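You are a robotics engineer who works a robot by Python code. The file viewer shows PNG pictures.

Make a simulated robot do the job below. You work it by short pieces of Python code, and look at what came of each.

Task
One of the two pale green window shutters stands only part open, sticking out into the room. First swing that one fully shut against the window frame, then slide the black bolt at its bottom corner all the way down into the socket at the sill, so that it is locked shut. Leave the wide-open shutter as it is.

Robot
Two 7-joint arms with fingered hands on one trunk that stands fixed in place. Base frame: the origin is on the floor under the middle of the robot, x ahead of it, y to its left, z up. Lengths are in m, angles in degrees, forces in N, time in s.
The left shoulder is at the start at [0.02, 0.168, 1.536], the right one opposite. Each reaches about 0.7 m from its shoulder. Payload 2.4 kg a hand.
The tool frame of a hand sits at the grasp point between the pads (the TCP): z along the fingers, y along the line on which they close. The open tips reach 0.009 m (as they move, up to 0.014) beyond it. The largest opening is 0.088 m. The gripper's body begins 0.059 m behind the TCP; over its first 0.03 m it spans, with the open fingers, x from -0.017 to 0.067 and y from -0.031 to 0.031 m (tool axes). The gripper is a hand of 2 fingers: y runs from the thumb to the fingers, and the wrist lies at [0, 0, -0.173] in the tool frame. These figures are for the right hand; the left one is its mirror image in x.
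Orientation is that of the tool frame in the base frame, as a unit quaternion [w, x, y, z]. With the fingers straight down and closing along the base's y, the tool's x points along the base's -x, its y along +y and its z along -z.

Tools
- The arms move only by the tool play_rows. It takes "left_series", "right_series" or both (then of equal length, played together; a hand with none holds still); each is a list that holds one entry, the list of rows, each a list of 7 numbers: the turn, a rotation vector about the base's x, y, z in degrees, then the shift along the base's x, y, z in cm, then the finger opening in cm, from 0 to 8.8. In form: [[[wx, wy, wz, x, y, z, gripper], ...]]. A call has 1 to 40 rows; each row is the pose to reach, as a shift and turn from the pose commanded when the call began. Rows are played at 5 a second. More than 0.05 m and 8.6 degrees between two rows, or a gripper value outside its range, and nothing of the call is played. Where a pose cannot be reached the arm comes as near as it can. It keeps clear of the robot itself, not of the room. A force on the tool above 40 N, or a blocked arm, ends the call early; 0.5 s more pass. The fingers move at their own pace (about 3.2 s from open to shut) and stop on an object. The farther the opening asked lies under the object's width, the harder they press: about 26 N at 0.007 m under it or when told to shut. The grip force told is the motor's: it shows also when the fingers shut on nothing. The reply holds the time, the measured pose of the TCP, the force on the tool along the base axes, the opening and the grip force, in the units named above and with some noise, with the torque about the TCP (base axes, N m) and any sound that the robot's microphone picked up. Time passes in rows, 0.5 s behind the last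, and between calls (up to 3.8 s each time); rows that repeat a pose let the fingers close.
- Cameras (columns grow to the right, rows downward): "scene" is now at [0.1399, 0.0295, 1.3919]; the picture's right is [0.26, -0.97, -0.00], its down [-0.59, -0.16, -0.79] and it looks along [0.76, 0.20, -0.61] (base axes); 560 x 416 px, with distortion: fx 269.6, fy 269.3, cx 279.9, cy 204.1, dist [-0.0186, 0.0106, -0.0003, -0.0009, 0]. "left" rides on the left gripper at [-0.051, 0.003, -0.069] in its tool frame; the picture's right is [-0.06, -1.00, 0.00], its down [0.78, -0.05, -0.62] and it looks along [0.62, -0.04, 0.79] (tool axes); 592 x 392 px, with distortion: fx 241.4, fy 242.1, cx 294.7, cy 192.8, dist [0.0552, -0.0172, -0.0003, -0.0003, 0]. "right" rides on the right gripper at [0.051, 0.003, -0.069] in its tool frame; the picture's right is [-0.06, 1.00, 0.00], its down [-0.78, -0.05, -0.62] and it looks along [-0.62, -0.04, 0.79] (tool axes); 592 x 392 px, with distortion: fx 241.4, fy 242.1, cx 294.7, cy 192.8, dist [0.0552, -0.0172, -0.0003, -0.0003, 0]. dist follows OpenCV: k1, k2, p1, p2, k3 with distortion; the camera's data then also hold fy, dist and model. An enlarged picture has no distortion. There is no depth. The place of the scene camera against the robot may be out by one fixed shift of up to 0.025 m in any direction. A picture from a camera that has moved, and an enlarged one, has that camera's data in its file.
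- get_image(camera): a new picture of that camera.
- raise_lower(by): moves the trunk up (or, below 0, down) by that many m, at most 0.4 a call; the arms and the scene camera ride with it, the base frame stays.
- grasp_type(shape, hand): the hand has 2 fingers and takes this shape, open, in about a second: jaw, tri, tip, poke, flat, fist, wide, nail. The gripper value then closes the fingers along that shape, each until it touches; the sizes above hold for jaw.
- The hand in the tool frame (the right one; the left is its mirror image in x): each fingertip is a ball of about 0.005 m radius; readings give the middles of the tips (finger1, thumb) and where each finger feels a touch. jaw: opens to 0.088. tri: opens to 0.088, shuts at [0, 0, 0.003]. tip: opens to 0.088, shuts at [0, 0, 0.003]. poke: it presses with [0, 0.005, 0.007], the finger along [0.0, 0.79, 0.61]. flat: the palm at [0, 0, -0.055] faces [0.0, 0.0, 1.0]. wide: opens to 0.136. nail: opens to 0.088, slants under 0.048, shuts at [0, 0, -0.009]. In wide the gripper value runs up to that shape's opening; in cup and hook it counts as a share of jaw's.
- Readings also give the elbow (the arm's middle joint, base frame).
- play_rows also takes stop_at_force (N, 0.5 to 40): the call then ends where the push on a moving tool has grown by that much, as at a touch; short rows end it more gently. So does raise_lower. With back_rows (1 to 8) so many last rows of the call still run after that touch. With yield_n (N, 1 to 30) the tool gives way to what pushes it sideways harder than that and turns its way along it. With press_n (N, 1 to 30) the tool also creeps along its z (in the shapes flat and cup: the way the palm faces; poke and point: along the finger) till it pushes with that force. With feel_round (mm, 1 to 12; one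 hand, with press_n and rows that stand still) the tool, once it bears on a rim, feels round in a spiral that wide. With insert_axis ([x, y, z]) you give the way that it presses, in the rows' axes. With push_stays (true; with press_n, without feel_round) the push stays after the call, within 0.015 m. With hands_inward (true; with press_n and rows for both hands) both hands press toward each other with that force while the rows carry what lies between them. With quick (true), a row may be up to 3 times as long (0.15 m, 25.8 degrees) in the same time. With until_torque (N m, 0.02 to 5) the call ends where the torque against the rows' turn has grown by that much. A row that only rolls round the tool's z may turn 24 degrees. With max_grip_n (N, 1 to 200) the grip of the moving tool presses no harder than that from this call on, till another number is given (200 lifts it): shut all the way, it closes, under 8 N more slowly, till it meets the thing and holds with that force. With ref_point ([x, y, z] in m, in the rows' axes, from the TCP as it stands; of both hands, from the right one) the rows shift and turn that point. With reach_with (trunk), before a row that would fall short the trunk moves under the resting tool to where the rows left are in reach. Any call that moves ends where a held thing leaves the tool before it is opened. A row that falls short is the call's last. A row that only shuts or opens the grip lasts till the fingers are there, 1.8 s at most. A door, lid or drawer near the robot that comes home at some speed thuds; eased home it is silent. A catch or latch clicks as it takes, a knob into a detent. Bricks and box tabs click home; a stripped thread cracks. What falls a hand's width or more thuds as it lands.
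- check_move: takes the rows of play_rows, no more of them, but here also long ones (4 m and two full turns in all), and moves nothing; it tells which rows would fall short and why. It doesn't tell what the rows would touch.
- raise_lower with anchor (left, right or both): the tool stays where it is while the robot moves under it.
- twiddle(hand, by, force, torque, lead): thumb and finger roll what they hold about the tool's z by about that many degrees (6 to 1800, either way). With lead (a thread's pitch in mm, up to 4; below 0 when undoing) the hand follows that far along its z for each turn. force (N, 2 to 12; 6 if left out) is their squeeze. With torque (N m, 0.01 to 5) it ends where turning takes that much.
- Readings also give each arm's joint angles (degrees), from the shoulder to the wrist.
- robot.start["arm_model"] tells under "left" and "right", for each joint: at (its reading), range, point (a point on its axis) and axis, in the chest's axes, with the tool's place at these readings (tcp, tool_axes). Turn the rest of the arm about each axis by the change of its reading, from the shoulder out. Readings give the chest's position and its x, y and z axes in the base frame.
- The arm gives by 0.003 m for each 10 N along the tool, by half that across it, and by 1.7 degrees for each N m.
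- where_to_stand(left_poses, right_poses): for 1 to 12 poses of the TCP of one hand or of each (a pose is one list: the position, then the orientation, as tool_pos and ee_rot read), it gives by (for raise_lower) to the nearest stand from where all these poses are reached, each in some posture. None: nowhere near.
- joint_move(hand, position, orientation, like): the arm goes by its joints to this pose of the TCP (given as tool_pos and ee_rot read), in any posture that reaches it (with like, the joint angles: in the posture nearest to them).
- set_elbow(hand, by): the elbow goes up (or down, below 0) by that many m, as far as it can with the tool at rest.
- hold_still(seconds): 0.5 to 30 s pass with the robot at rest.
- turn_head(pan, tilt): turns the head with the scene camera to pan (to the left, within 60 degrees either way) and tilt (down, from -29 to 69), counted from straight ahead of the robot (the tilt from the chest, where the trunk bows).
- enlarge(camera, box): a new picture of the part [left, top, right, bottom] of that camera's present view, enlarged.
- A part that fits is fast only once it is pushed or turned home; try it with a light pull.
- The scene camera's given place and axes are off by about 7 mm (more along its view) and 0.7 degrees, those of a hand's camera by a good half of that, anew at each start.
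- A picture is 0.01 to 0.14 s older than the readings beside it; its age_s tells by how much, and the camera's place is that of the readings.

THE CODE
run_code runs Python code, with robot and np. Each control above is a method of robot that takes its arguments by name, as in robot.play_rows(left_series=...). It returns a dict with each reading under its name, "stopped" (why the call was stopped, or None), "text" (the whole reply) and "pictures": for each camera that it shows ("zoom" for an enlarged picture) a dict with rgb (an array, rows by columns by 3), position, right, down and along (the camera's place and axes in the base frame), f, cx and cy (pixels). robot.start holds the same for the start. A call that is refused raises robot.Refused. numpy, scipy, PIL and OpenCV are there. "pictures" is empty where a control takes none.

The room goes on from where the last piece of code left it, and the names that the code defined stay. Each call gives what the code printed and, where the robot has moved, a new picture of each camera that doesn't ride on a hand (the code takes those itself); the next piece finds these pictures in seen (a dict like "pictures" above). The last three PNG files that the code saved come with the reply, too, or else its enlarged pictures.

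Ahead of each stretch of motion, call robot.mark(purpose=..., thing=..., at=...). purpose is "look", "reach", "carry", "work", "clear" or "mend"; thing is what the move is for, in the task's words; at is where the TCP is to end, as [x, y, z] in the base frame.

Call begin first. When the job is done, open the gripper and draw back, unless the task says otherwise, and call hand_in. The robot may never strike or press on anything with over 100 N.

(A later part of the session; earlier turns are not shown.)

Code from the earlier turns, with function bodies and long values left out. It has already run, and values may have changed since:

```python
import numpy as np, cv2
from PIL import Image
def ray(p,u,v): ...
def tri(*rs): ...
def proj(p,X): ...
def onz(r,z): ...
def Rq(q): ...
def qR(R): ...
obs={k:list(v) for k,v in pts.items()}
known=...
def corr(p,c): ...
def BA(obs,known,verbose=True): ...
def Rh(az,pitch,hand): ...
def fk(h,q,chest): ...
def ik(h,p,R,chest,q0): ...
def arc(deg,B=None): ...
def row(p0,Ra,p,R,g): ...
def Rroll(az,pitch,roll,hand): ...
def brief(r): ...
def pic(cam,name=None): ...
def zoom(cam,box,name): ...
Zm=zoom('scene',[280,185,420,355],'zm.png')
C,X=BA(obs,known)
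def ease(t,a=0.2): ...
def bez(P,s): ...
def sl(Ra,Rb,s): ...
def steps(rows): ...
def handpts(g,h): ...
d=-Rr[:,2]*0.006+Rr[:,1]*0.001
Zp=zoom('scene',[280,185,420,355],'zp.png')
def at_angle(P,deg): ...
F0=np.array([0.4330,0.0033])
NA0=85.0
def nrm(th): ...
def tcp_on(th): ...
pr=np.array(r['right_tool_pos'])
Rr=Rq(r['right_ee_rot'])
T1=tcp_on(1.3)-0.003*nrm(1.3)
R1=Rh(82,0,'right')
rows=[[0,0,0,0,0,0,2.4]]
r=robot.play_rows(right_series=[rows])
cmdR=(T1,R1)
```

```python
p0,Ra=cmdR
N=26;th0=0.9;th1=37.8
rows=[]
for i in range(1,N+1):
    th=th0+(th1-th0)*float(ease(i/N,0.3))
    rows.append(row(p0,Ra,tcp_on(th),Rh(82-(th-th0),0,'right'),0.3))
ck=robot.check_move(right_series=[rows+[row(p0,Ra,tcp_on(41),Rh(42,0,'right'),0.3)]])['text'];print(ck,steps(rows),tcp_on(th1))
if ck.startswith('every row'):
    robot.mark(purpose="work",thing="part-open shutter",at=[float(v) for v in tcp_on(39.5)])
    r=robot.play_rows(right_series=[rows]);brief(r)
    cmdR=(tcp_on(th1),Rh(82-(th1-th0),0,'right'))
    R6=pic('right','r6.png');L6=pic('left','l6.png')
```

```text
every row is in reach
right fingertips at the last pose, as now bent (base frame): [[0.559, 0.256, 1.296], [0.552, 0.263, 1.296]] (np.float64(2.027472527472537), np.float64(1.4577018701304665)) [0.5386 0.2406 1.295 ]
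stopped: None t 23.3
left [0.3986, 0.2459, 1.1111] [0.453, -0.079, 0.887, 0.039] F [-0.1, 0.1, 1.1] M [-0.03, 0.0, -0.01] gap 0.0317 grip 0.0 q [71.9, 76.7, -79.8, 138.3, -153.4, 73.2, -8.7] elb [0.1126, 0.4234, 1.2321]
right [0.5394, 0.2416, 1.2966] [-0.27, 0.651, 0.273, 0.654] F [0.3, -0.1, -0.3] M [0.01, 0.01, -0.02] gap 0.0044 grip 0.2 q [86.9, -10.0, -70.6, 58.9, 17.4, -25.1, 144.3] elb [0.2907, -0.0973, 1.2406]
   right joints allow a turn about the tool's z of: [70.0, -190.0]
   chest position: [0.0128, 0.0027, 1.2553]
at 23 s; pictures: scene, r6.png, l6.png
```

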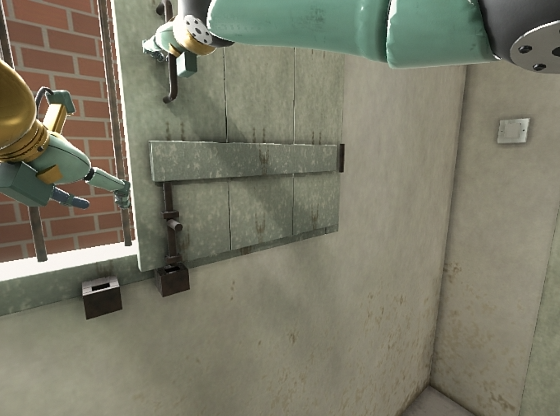

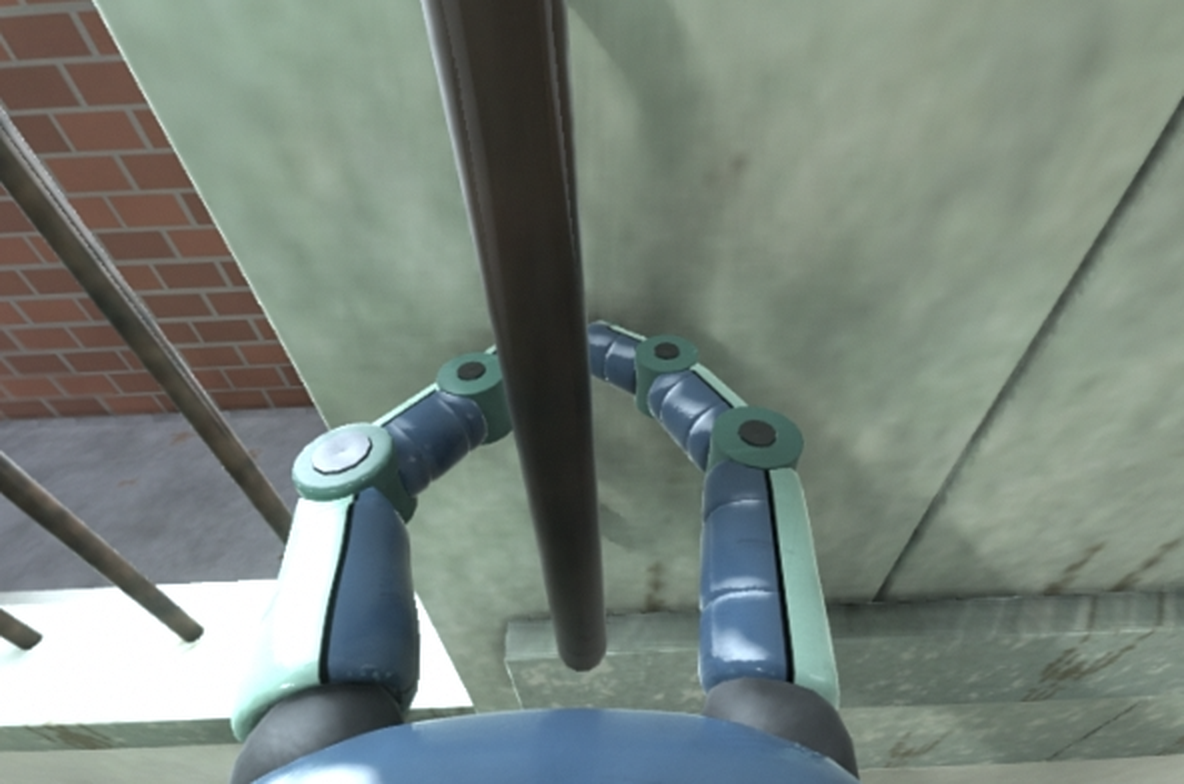

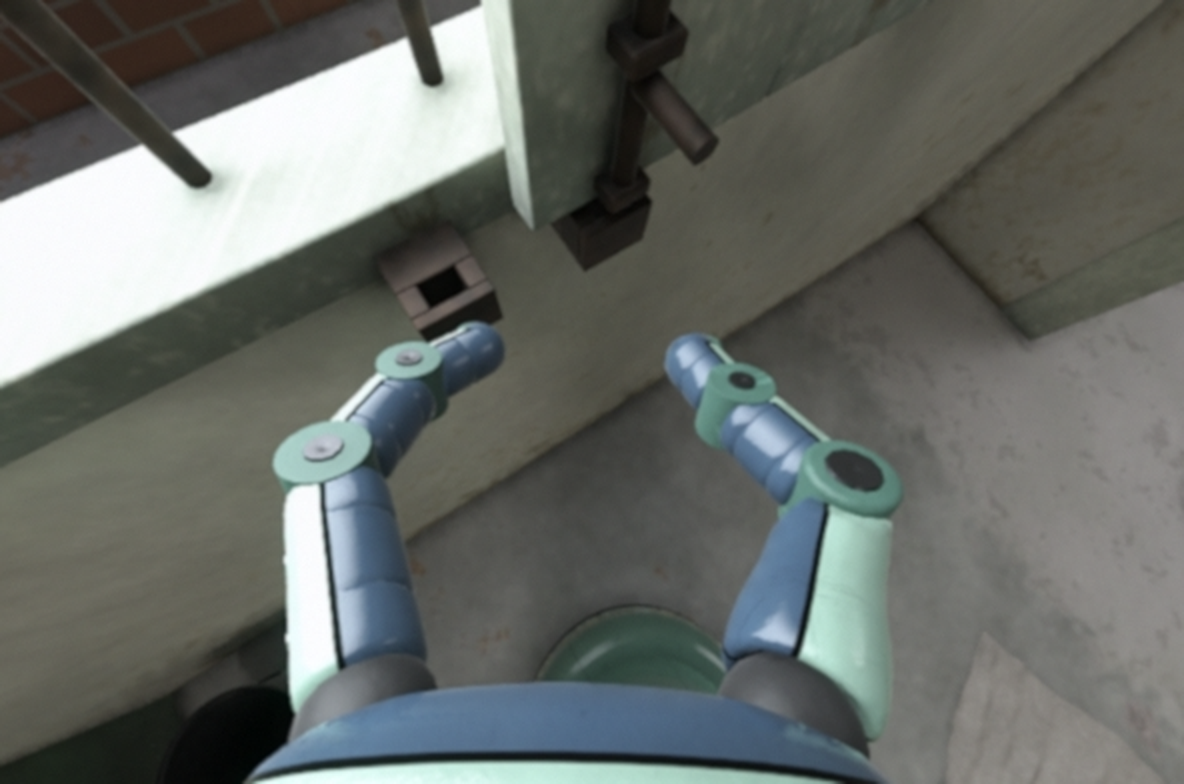

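```python
robot.mark(purpose="work",thing="part-open shutter",at=[float(v) for v in tcp_on(39.6)])
r=robot.play_rows(right_series=[[[0,0,0,0,0,0,0.3]]*9],press_n=6,push_stays=True);brief(r);print(r['right_fingertips'])
L7=pic('left','l7.png')
Zq=zoom('scene',[110,170,240,305],'zq.png')
Zr=zoom('left',[220,0,400,150],'zr.png')
```

```text
stopped: None t 25.5
left [0.3983, 0.2458, 1.1112] [0.453, -0.079, 0.887, 0.039] F [0.3, -0.3, 0.6] M [0.01, 0.01, 0.01] gap 0.0317 grip 0.1 q [71.9, 76.7, -79.8, 138.2, -153.4, 73.1, -8.8] elb [0.1126, 0.4234, 1.2321]
right [0.5474, 0.2504, 1.2976] [-0.27, 0.651, 0.274, 0.655] F [-2.2, -1.5, -1.5] M [0.01, 0.03, 0.05] gap 0.0029 grip 0.1 q [88.4, -13.3, -71.3, 51.6, 19.5, -21.4, 142.9] elb [0.2853, -0.0805, 1.2482]
   left_mean force: [-0.07, -0.07, -0.02]
   right_mean force: [-0.43, -0.5, -0.28]
   right_still pressing with: 6
   right_touch: [-, [0.001, -0.0078, 0.0098]]
   right joints allow a turn about the tool's z of: [70.0, -360.0]
   chest position: [0.0122, 0.0019, 1.2558]
[[0.0002, 0.0058, 0.0028], [-0.001, -0.007, 0.003]]
at 26 s; pictures: scene, l7.png, zq.png, zr.png
```

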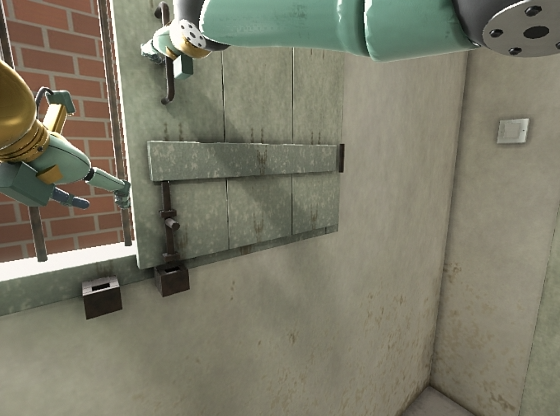

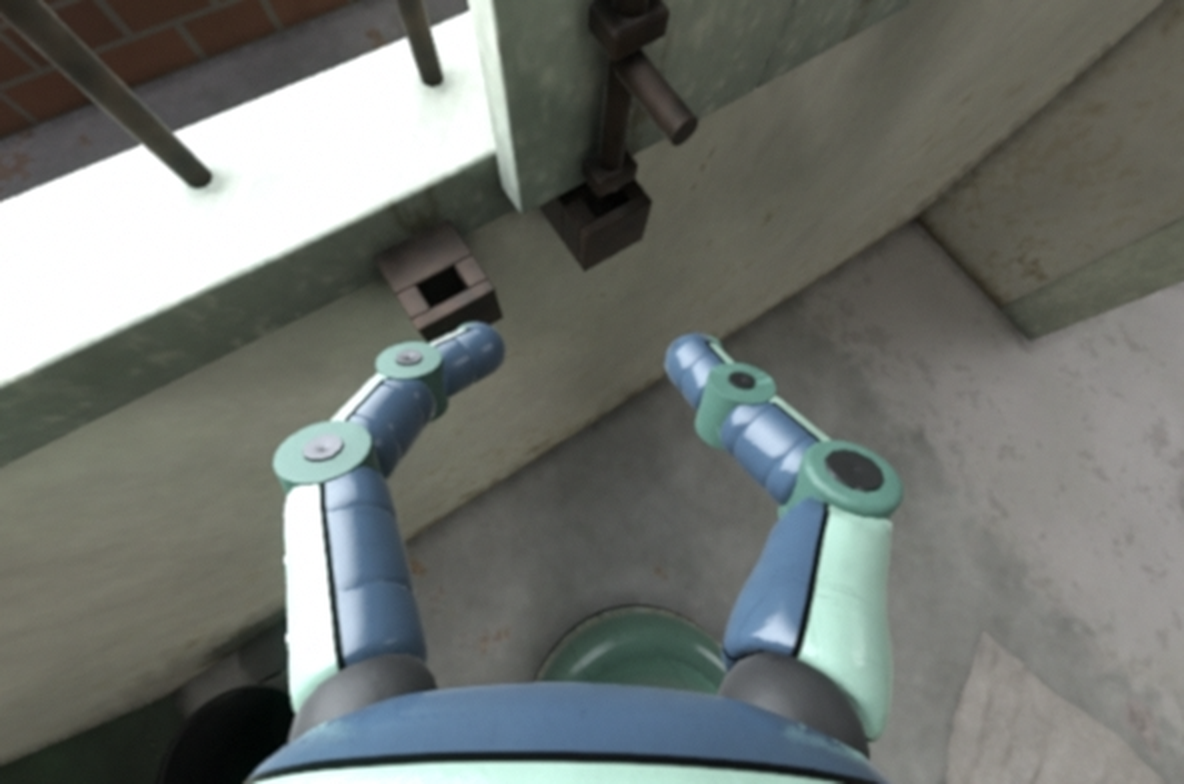

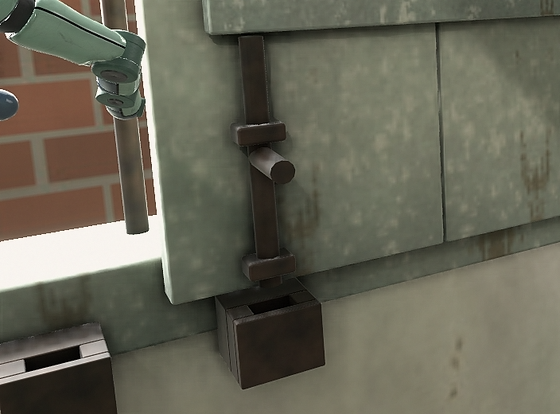

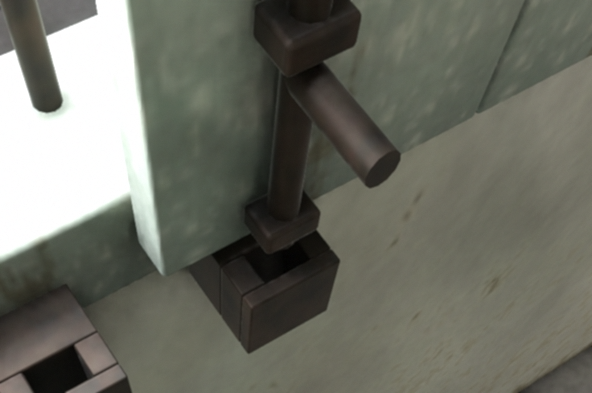

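```python
obs['peg shut']=[(Zq,283,172),(Zr,382,169)]
obs['corner shut']=[(Zq,173,304),(Zr,164,275)]
obs['sockR front-left bot']+=[(Zr,249,352),(Zq,242,389)]
obs['sockR front-right bot']+=[(Zr,326,310),(Zq,326,365)]
obs['sockR front-right top']+=[(Zr,339,258),(Zq,322,304)]
obs['sockL back-right top']+=[(Zr,67,285)]
obs['bar']+=[(Zr,47,103),(Zq,137,231)]
obs['floor corner']+=[(L7,918/2,217/2)]
tl=np.array(r['left_tool_pos'])+np.array(r['left_fingertips'])@Rq(r['left_ee_rot']).T
C,X=BA(obs,known,verbose=False)
print(C.reshape(-1,3))
for k in('peg shut','corner shut','sockR front-left bot','sockR front-right top','sockR back-left top','sockL back-right top'):
    print(k,X[k],[np.round(proj(corr(p,C),X[k])[0]-[u,v],1).tolist() for p,u,v in obs[k]])
print('tips in left cam',proj(corr(L7,C),tl)*2,proj(L7,tl)*2)
n=np.array([np.cos(np.radians(45)),np.sin(np.radians(45)),0])
print('face',X['corner shut']@n,'frame',X['sockR back-left top']@n,X['sockL back-right top']@n)
pl=np.array(r['left_tool_pos']);Rl=Rq(r['left_ee_rot'])
K=X['peg shut']+0.015*n
for az,pit in((22,36),(28,36),(28,40),(34,42)):
    Rb=Rh(az,pit,'left')
    print(az,pit,robot.check_move(left_series=[[row(pl,Rl,K+[0,0,0.025],Rb,0),row(pl,Rl,K+[0,0,-0.01],Rb,0),row(pl,Rl,K+[0,0,-0.05],Rb,0)]])['text'])
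```

```text
[[-0.001   0.003   0.0095]
 [-0.0067 -0.0037 -0.0006]
 [ 0.0008  0.001  -0.0047]
 [-0.001  -0.0024  0.0067]
 [ 0.0036  0.0018 -0.0037]
 [-0.0097  0.0087 -0.0001]
 [-0.0143 -0.0008 -0.0061]]
peg shut [0.5121 0.2291 1.0524] [[-0.5, 0.5], [0.2, -0.1]]
corner shut [0.5152 0.2972 0.9781] [[0.2, -0.1], [-0.1, 0.1]]
sockR front-left bot [0.5147 0.2622 0.933 ] [[0.5, -2.1], [-0.1, 0.6], [1.0, -0.2], [0.1, 0.5], [-0.7, 1.6], [0.1, 0.1]]
sockR front-right top [0.5459 0.2321 0.9692] [[-0.1, -1.1], [0.1, 1.2], [-0.8, 0.7], [-0.6, -0.7], [0.5, -0.0], [-1.8, -1.1]]
sockR back-left top [0.5466 0.2946 0.97  ] [[1.4, 0.3], [1.0, -0.0], [-0.0, 0.1], [-0.0, 0.1]]
sockL back-right top [0.5076 0.3352 0.9692] [[1.1, -0.9], [0.3, 0.2], [0.1, 0.1], [-0.2, 0.3]]
tips in left cam [[470.263  347.9255]
 [693.4883 360.7503]] [[467.2047 351.1861]
 [702.2384 366.2187]]
face 0.5744569371605194 frame 0.5948751782934965 0.5960084254940441
22 36 every row is in reach
left fingertips at the last pose, as now bent (base frame): [[0.517, 0.259, 1.0], [0.533, 0.219, 1.0]]
28 36 every row is in reach
left fingertips at the last pose, as now bent (base frame): [[0.515, 0.258, 1.0], [0.535, 0.22, 1.0]]
28 40 every row is in reach
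left fingertips at the last pose, as now bent (base frame): [[0.515, 0.258, 1.0], [0.535, 0.22, 1.0]]
34 42 every row is in reach
left fingertips at the last pose, as now bent (base frame): [[0.513, 0.257, 1.0], [0.537, 0.221, 1.0]]
at 26 s; pictures: scene
```

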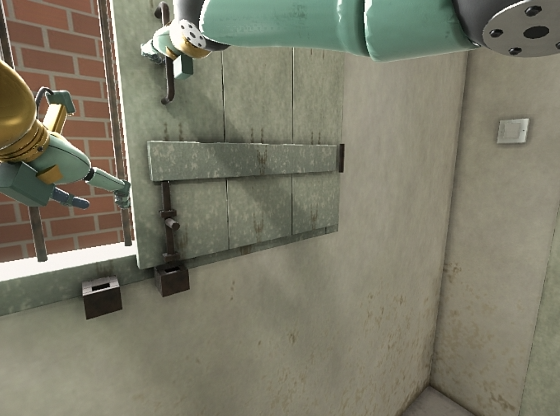

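```python
Rb=Rh(28,36,'left')
A=K-0.002*Rb[:,2]+[0,0,0.021]
robot.mark(purpose="reach",thing="black bolt",at=[float(v) for v in A])
N=12;rows=[]
for i in range(1,N+1):
    s=float(ease(i/N,0.3))
    rows.append(row(pl,Rl,bez([pl,A+[-0.035,-0.008,0.02],A],s),sl(Rl,Rb,s),max(0,3.2-0.5*i)))
r=robot.play_rows(left_series=[rows]);brief(r);print(r['left_fingertips'])
L8=pic('left','l8.png')
Zs=zoom('scene',[110,170,240,305],'zs.png')
tl=np.array(r['left_tool_pos'])+np.array(r['left_fingertips'])@Rq(r['left_ee_rot']).T
print(tl,K,proj(corr(L8,C),np.array([tl[0],tl[1],K,X['peg shut']]))*2)
```

```text
stopped: None t 28.2
left [0.5201, 0.2376, 1.0747] [0.442, -0.215, 0.864, 0.106] F [-0.1, 0.4, -0.8] M [0.02, 0.0, -0.02] gap 0.0005 grip 2.8 q [71.6, 48.2, -79.1, 101.2, -158.1, 80.4, -4.4] elb [0.2168, 0.3507, 1.1926]
right [0.5474, 0.2504, 1.2981] [-0.27, 0.651, 0.274, 0.655] F [-4.4, -3.2, -2.2] M [-0.04, 0.0, 0.01] gap 0.0028 grip 0.1 q [88.5, -13.6, -71.3, 51.1, 19.9, -21.2, 142.5] elb [0.286, -0.0782, 1.2483]
   right_still pressing with: 6
   right_touch: [[-0.0009, 0.0057, 0.0092], [0.0002, -0.0076, 0.0091]]
   left joints allow a turn about the tool's z of: [200.0, -180.0]
   chest position: [0.0117, 0.0012, 1.2568]
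[[0.0001, 0.0027, 0.0033], [0.0004, -0.0048, 0.0019]]
[[0.5212 0.2412 1.0727]
 [0.5235 0.234  1.0733]] [0.5227 0.2397 1.0524] [[572.1328 355.302 ]
 [611.5001 362.5891]
 [579.3596 382.265 ]
 [596.8764 444.7449]]
at 28 s; pictures: scene, l8.png, zs.png
```

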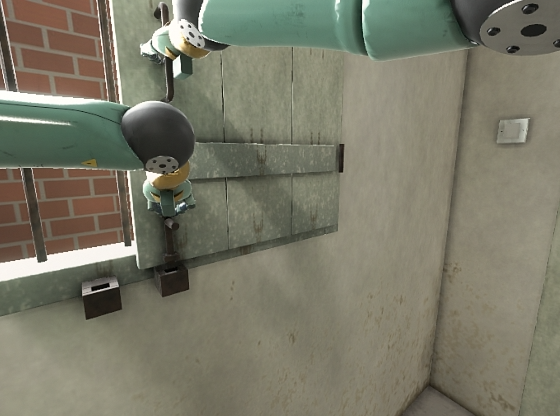

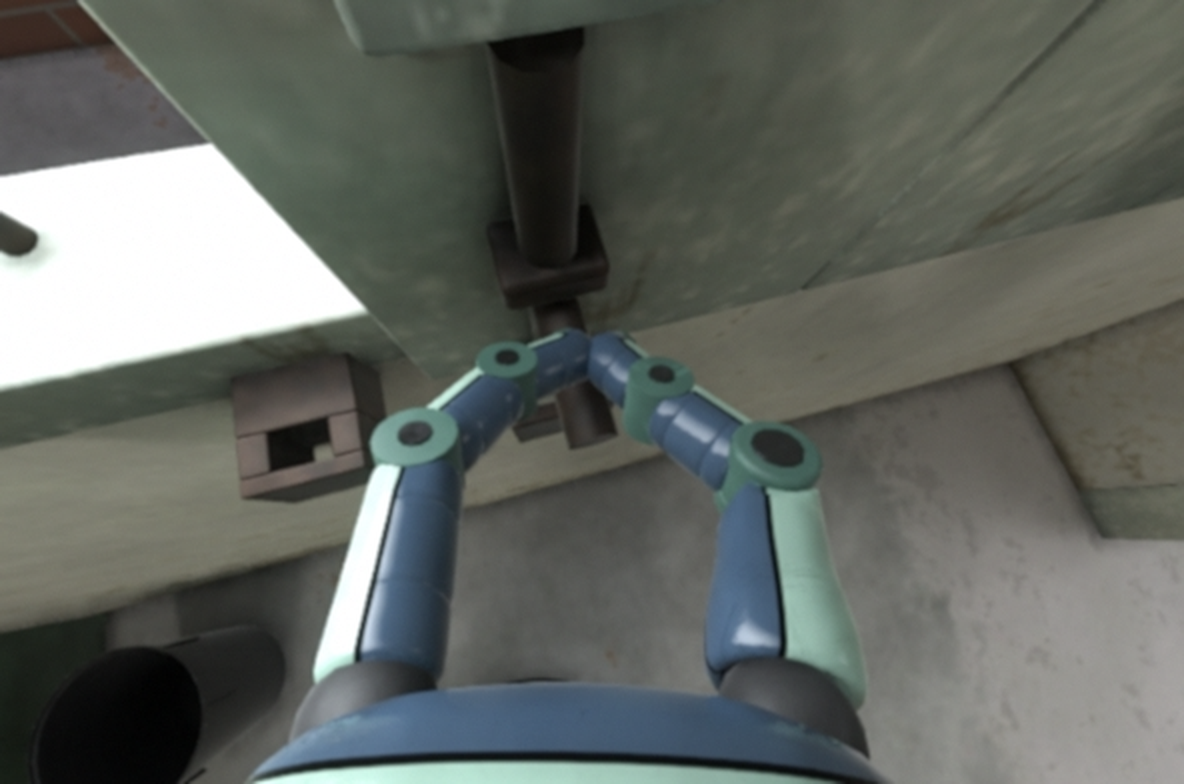

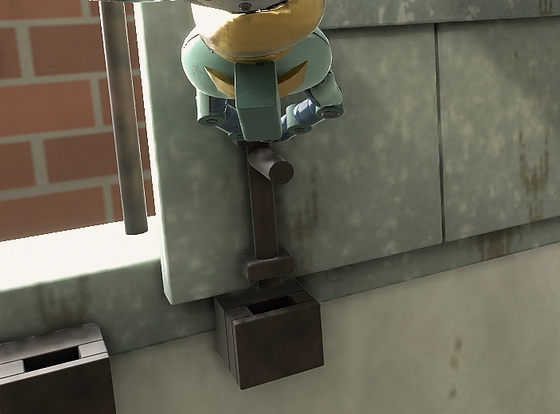

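```python
robot.mark(purpose="work",thing="black bolt",at=[float(A[0]),float(A[1]+0.0015),1.014])
zs=list(np.arange(0.45,4.6,0.45))+list(np.arange(4.8,6.7,0.3))
rows=[[0,0,0,-0.03*min(1,(i+1)/2),0.15*min(1,(i+1)/2),-float(z),0] for i,z in enumerate(zs)]
r=robot.play_rows(left_series=[rows],stop_at_force=16);brief(r);print(r['left_fingertips'])
L9=pic('left','l9.png')
Zt=zoom('scene',[110,170,240,305],'zt.png')
```

```text
stopped: stopped in row 16 (left hand): the force on the tool changed by as much as was asked; the commanded pose now lies on the row's line, as far along as the tool got t 31.8
left [0.5202, 0.2389, 1.0223] [0.443, -0.214, 0.864, 0.107] F [-1.0, 0.5, 4.1] M [0.02, 0.0, 0.02] gap 0.0028 grip 3.2 q [66.0, 46.4, -81.3, 96.5, -164.0, 75.2, -0.2] elb [0.2184, 0.3456, 1.1704]
right [0.5486, 0.248, 1.2966] [-0.269, 0.651, 0.273, 0.656] F [-4.1, -4.4, 0.3] M [-0.03, -0.01, -0.01] gap 0.0038 grip 0.2 q [88.5, -13.9, -71.2, 50.4, 19.8, -20.9, 142.4] elb [0.2838, -0.0771, 1.2472]
   left_touch: [[0.0017, 0.0011, 0.0067], -]
   right_still pressing with: 6
   right_touch: [[-0.0012, 0.0064, 0.0093], [-0.0007, -0.0092, 0.0085]]
   left joints allow a turn about the tool's z of: [210.0, -170.0]
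   chest position: [0.0116, 0.0017, 1.256]
   stopped in row 16 (left hand): the force on the tool changed by as much as was asked; the commanded pose now lies on the row's line, as far along as the tool got
[[-0.0004, 0.0033, 0.0018], [0.0004, -0.0048, 0.0019]]
at 32 s; pictures: scene, l9.png, zt.png
```

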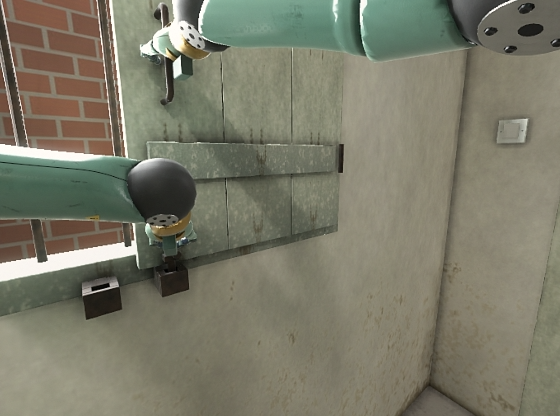

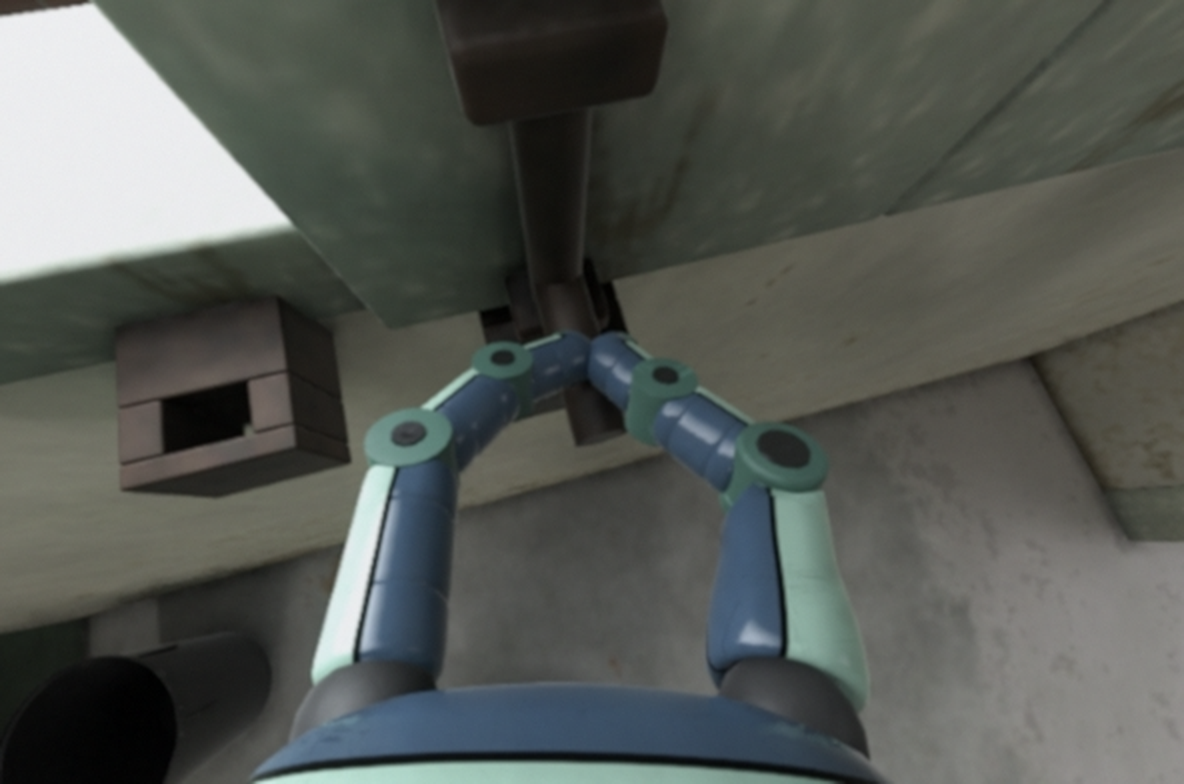

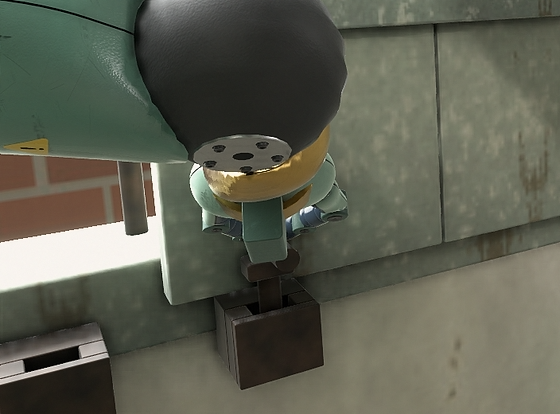

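```python
def bright(z,name,g=0.55):
    Image.fromarray((255*(z['rgb']/255.)**g).astype('uint8')).resize((z['rgb'].shape[1]*2,z['rgb'].shape[0]*2),Image.LANCZOS).save(name)
Zu=zoom('scene',[140,240,210,298],'zu.png');bright(Zu,'zu.png')
Zv=zoom('left',[220,110,350,230],'zv.png');bright(Zv,'zv.png')
def onplane(rr_,nv,c):
    o,d=rr_;return o+d*(c-o@nv)/(d@nv)
c=X['peg shut']@n
print('peg before',onplane(ray(corr(Zs,C),282,172),n,c),'now',onplane(ray(corr(Zt,C),287,260),n,c))
Zmc=corr(Zm,C);ex=np.array([1,0,0])
for nm,uv,x in(('up guide top',(255,143),.411),('up guide bot',(255,162),.411),('peg top',(290,161),.424),('peg bot',(290,188),.419),('low guide top',(250,304),.411),('low guide bot',(250,321),.411),('tip',(248,328),.418),('rod top',(258,28),.416)):
    print(nm,onplane(ray(Zmc,*uv),ex,x))
```

```text
peg before [0.5124 0.2288 1.0527] now [0.512  0.2292 1.0076]
up guide top [ 0.411  -0.0038  1.0699]
up guide bot [ 0.411  -0.0042  1.0618]
peg top [ 0.424  -0.02    1.0582]
peg bot [ 0.419  -0.0199  1.048 ]
low guide top [ 0.411  -0.0047  0.9975]
low guide bot [ 0.411  -0.005   0.9894]
tip [ 0.418  -0.0049  0.9814]
rod top [ 0.416  -0.0035  1.1168]
at 32 s; pictures: zu.png, zv.png
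```

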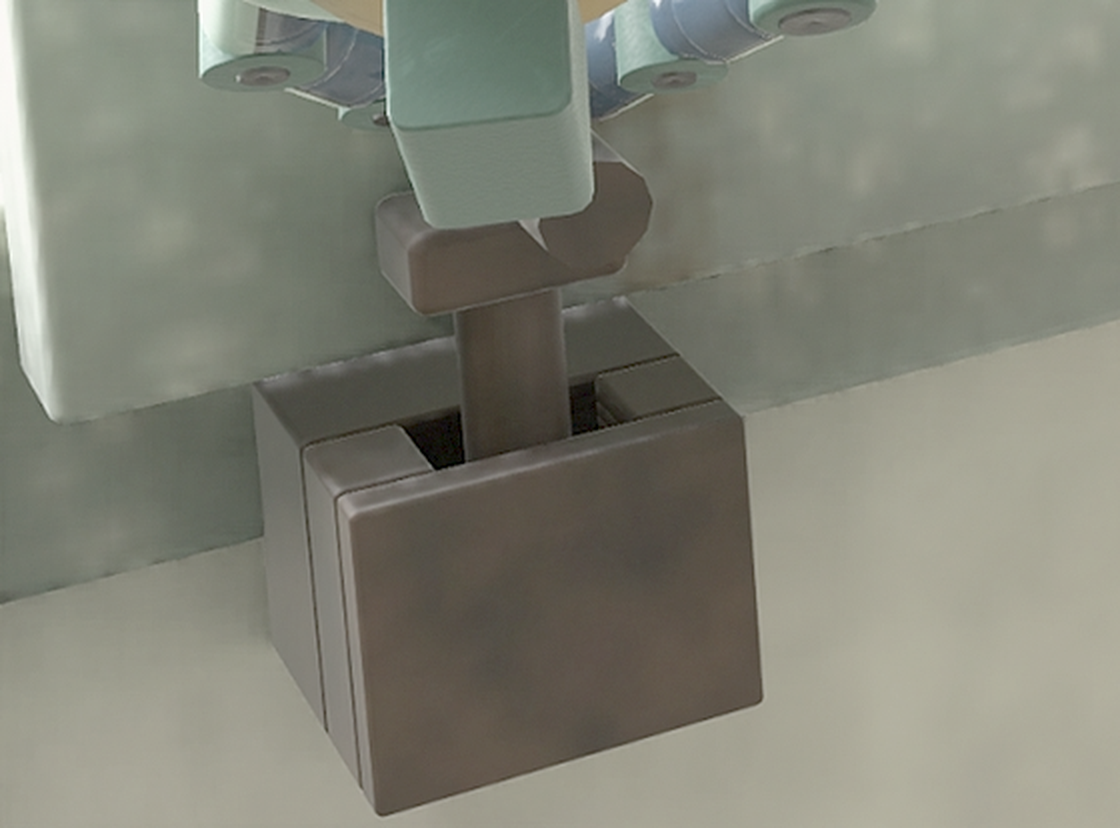

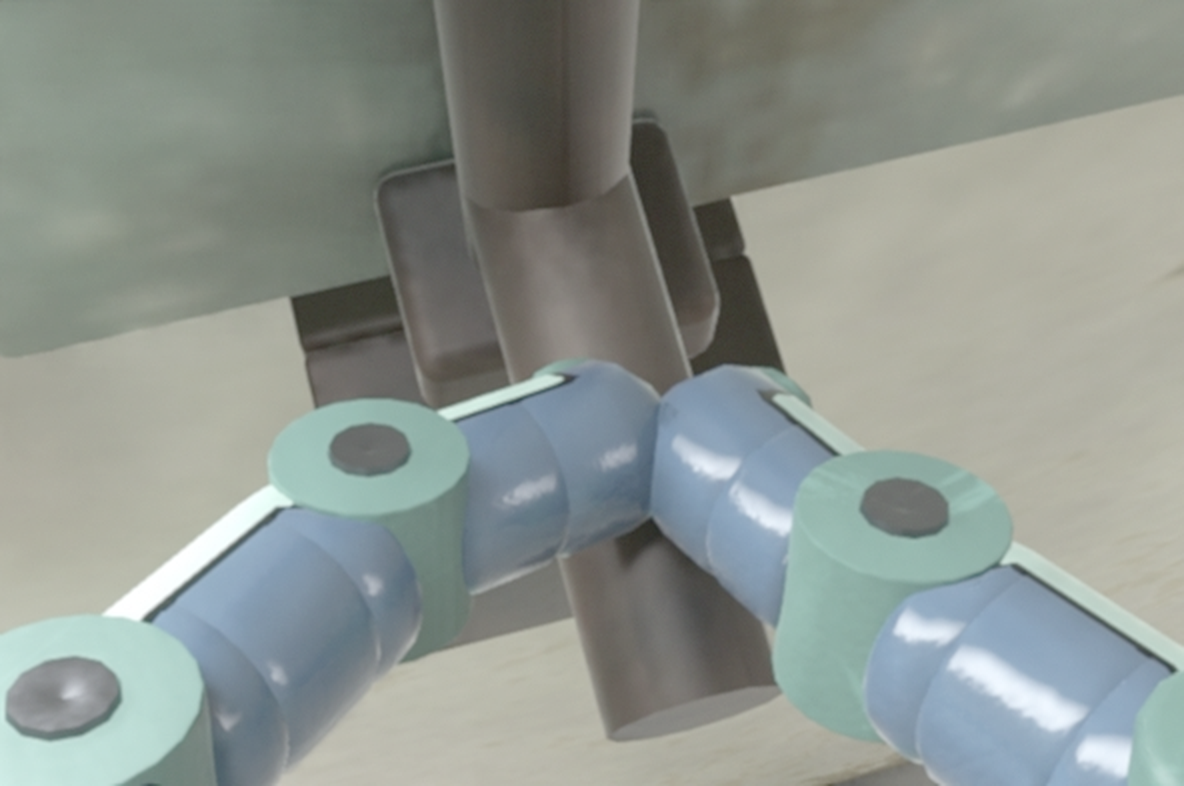

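```python
pr=np.array(r['right_tool_pos']);Rr=Rq(r['right_ee_rot']);pl=np.array(r['left_tool_pos']);Rl=Rq(r['left_ee_rot'])
back=[0.4,0.8,1.1,1.4,1.8,2.5,3.5,4.9,6.5,8.2,9.9,11.5,12.9,14.0,14.7,15.0]
N=len(back);E=np.array([0.415,0.225,1.10]);Re=Rh(12,38,'left')
rr=[];lr=[]
for i,b in enumerate(back,1):
    g=min(8.8,0.6+0.6*i)
    rr.append(row(pr,Rr,pr-Rr[:,2]*b/100,Rr,g))
    s=float(ease(i/N,0.25))
    lr.append(row(pl,Rl,bez([pl,pl+[-0.025,-0.015,0.045],E],s),sl(Rl,Re,s),min(8.8,max(0,0.63*(i-2)))))
ck=robot.check_move(right_series=[rr],left_series=[lr])['text'];print(ck)
if ck.startswith('every row'):
    robot.mark(purpose="clear",thing="shutter and black bolt",at=[float(v) for v in pr-Rr[:,2]*0.15])
    r=robot.play_rows(right_series=[rr],left_series=[lr]);brief(r)
    L10=pic('left','l10.png');R10=pic('right','r10.png')
    Zw=zoom('scene',[110,170,240,305],'zw.png')
```

```text
every row is in reach
left fingertips at the last pose, as now bent (base frame): [[0.417, 0.228, 1.099], [0.418, 0.221, 1.099]]
right fingertips at the last pose, as now bent (base frame): [[0.45, 0.143, 1.296], [0.44, 0.153, 1.296]]
stopped: None t 36.0
left [0.4159, 0.2253, 1.1004] [0.435, -0.094, 0.895, 0.046] F [0.7, 0.3, -0.7] M [-0.02, 0.02, -0.01] gap 0.0879 grip 0.0 q [69.8, 68.2, -77.2, 133.6, -152.5, 79.3, -8.4] elb [0.1471, 0.4089, 1.2167]
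right [0.4442, 0.1456, 1.2957] [-0.269, 0.651, 0.273, 0.655] F [0.7, 0.3, -0.9] M [0.02, 0.02, 0.0] gap 0.088 grip 0.0 q [77.9, 14.3, -66.2, 108.9, 14.0, -49.5, 148.6] elb [0.2886, -0.2107, 1.2016]
   left joints allow a turn about the tool's z of: [190.0, -210.0]
   right joints allow a turn about the tool's z of: [80.0, -360.0]
   chest position: [0.0124, 0.0029, 1.2574]
at 36 s; pictures: scene, l10.png, r10.png, zw.png
```

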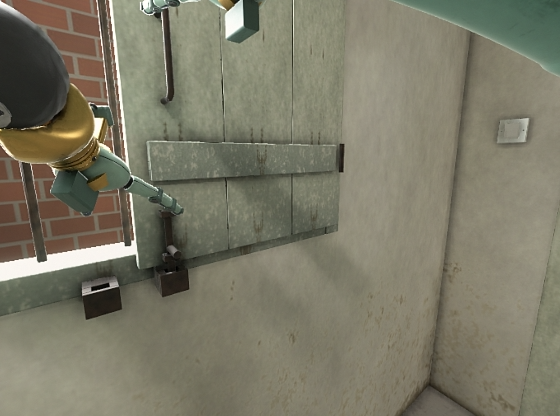

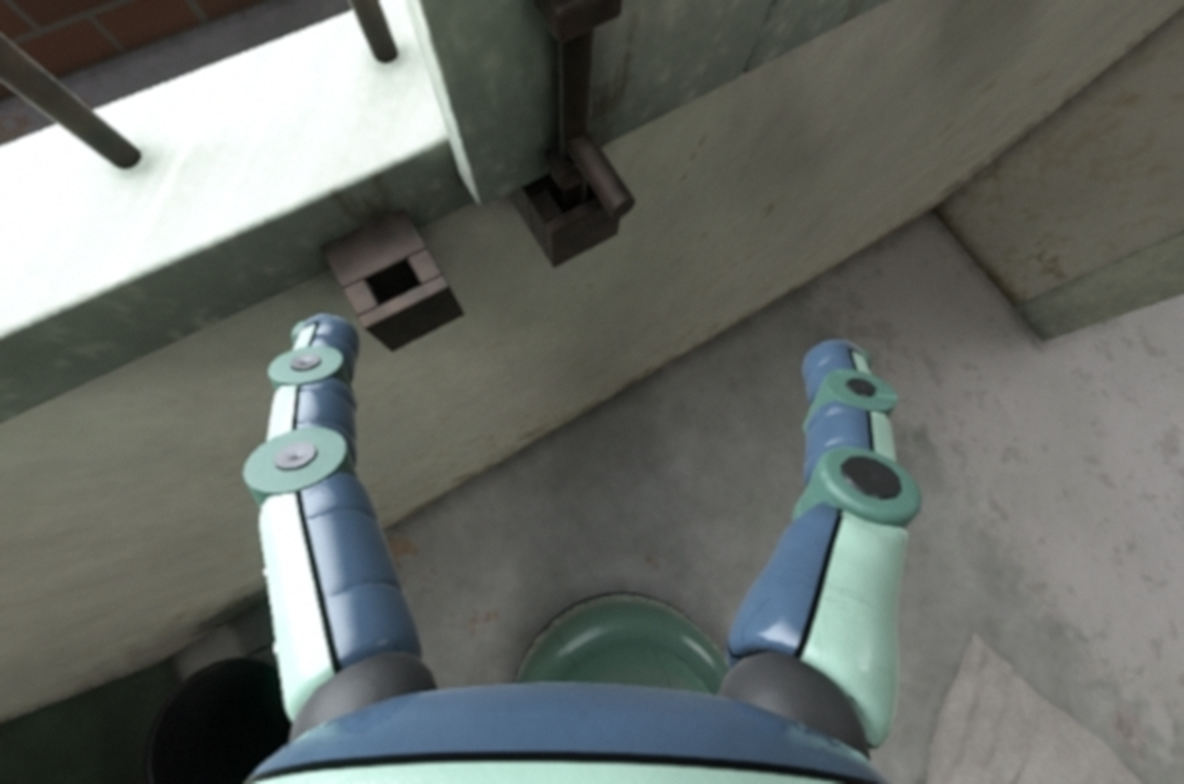

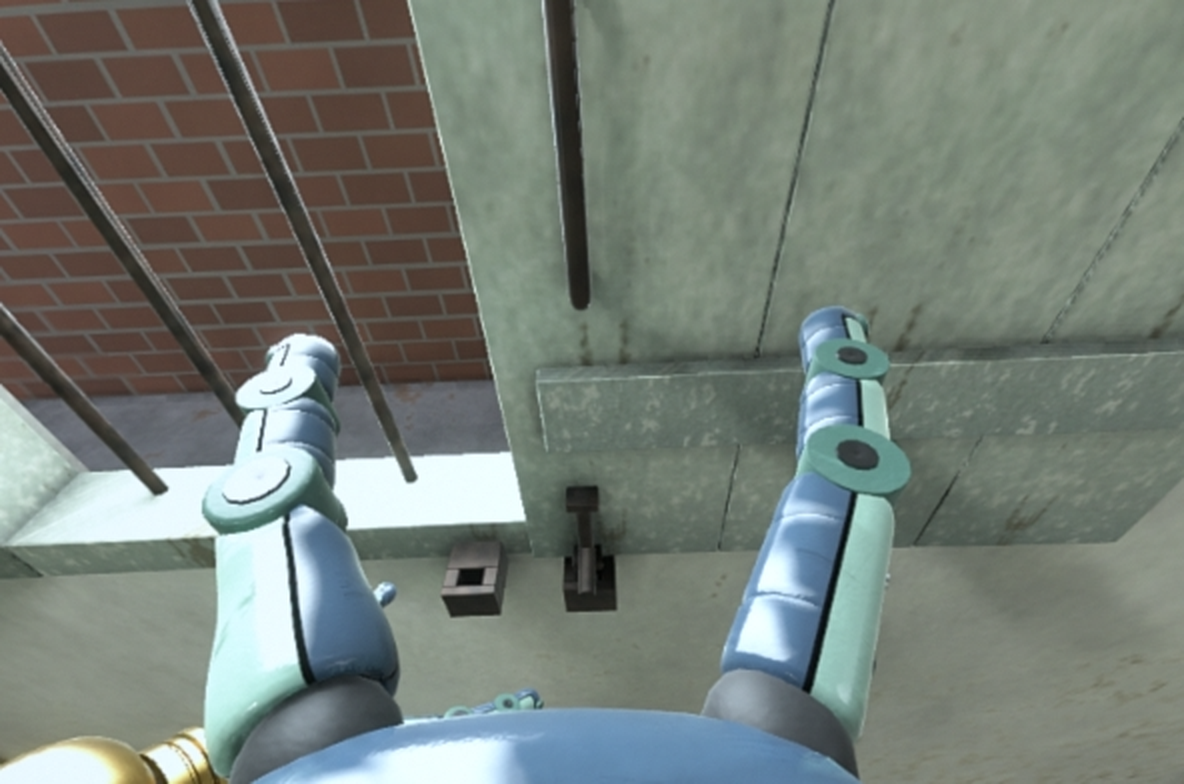

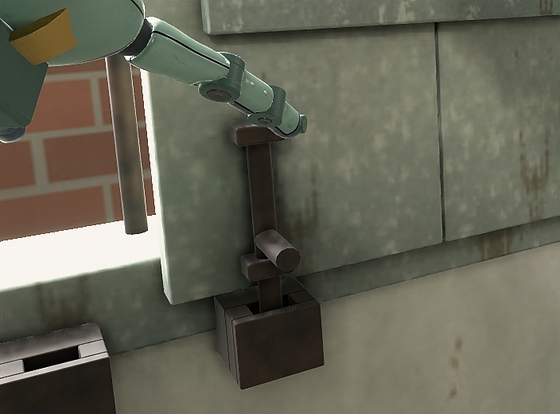

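Request:
hand_in()

```text
Handed in.
```

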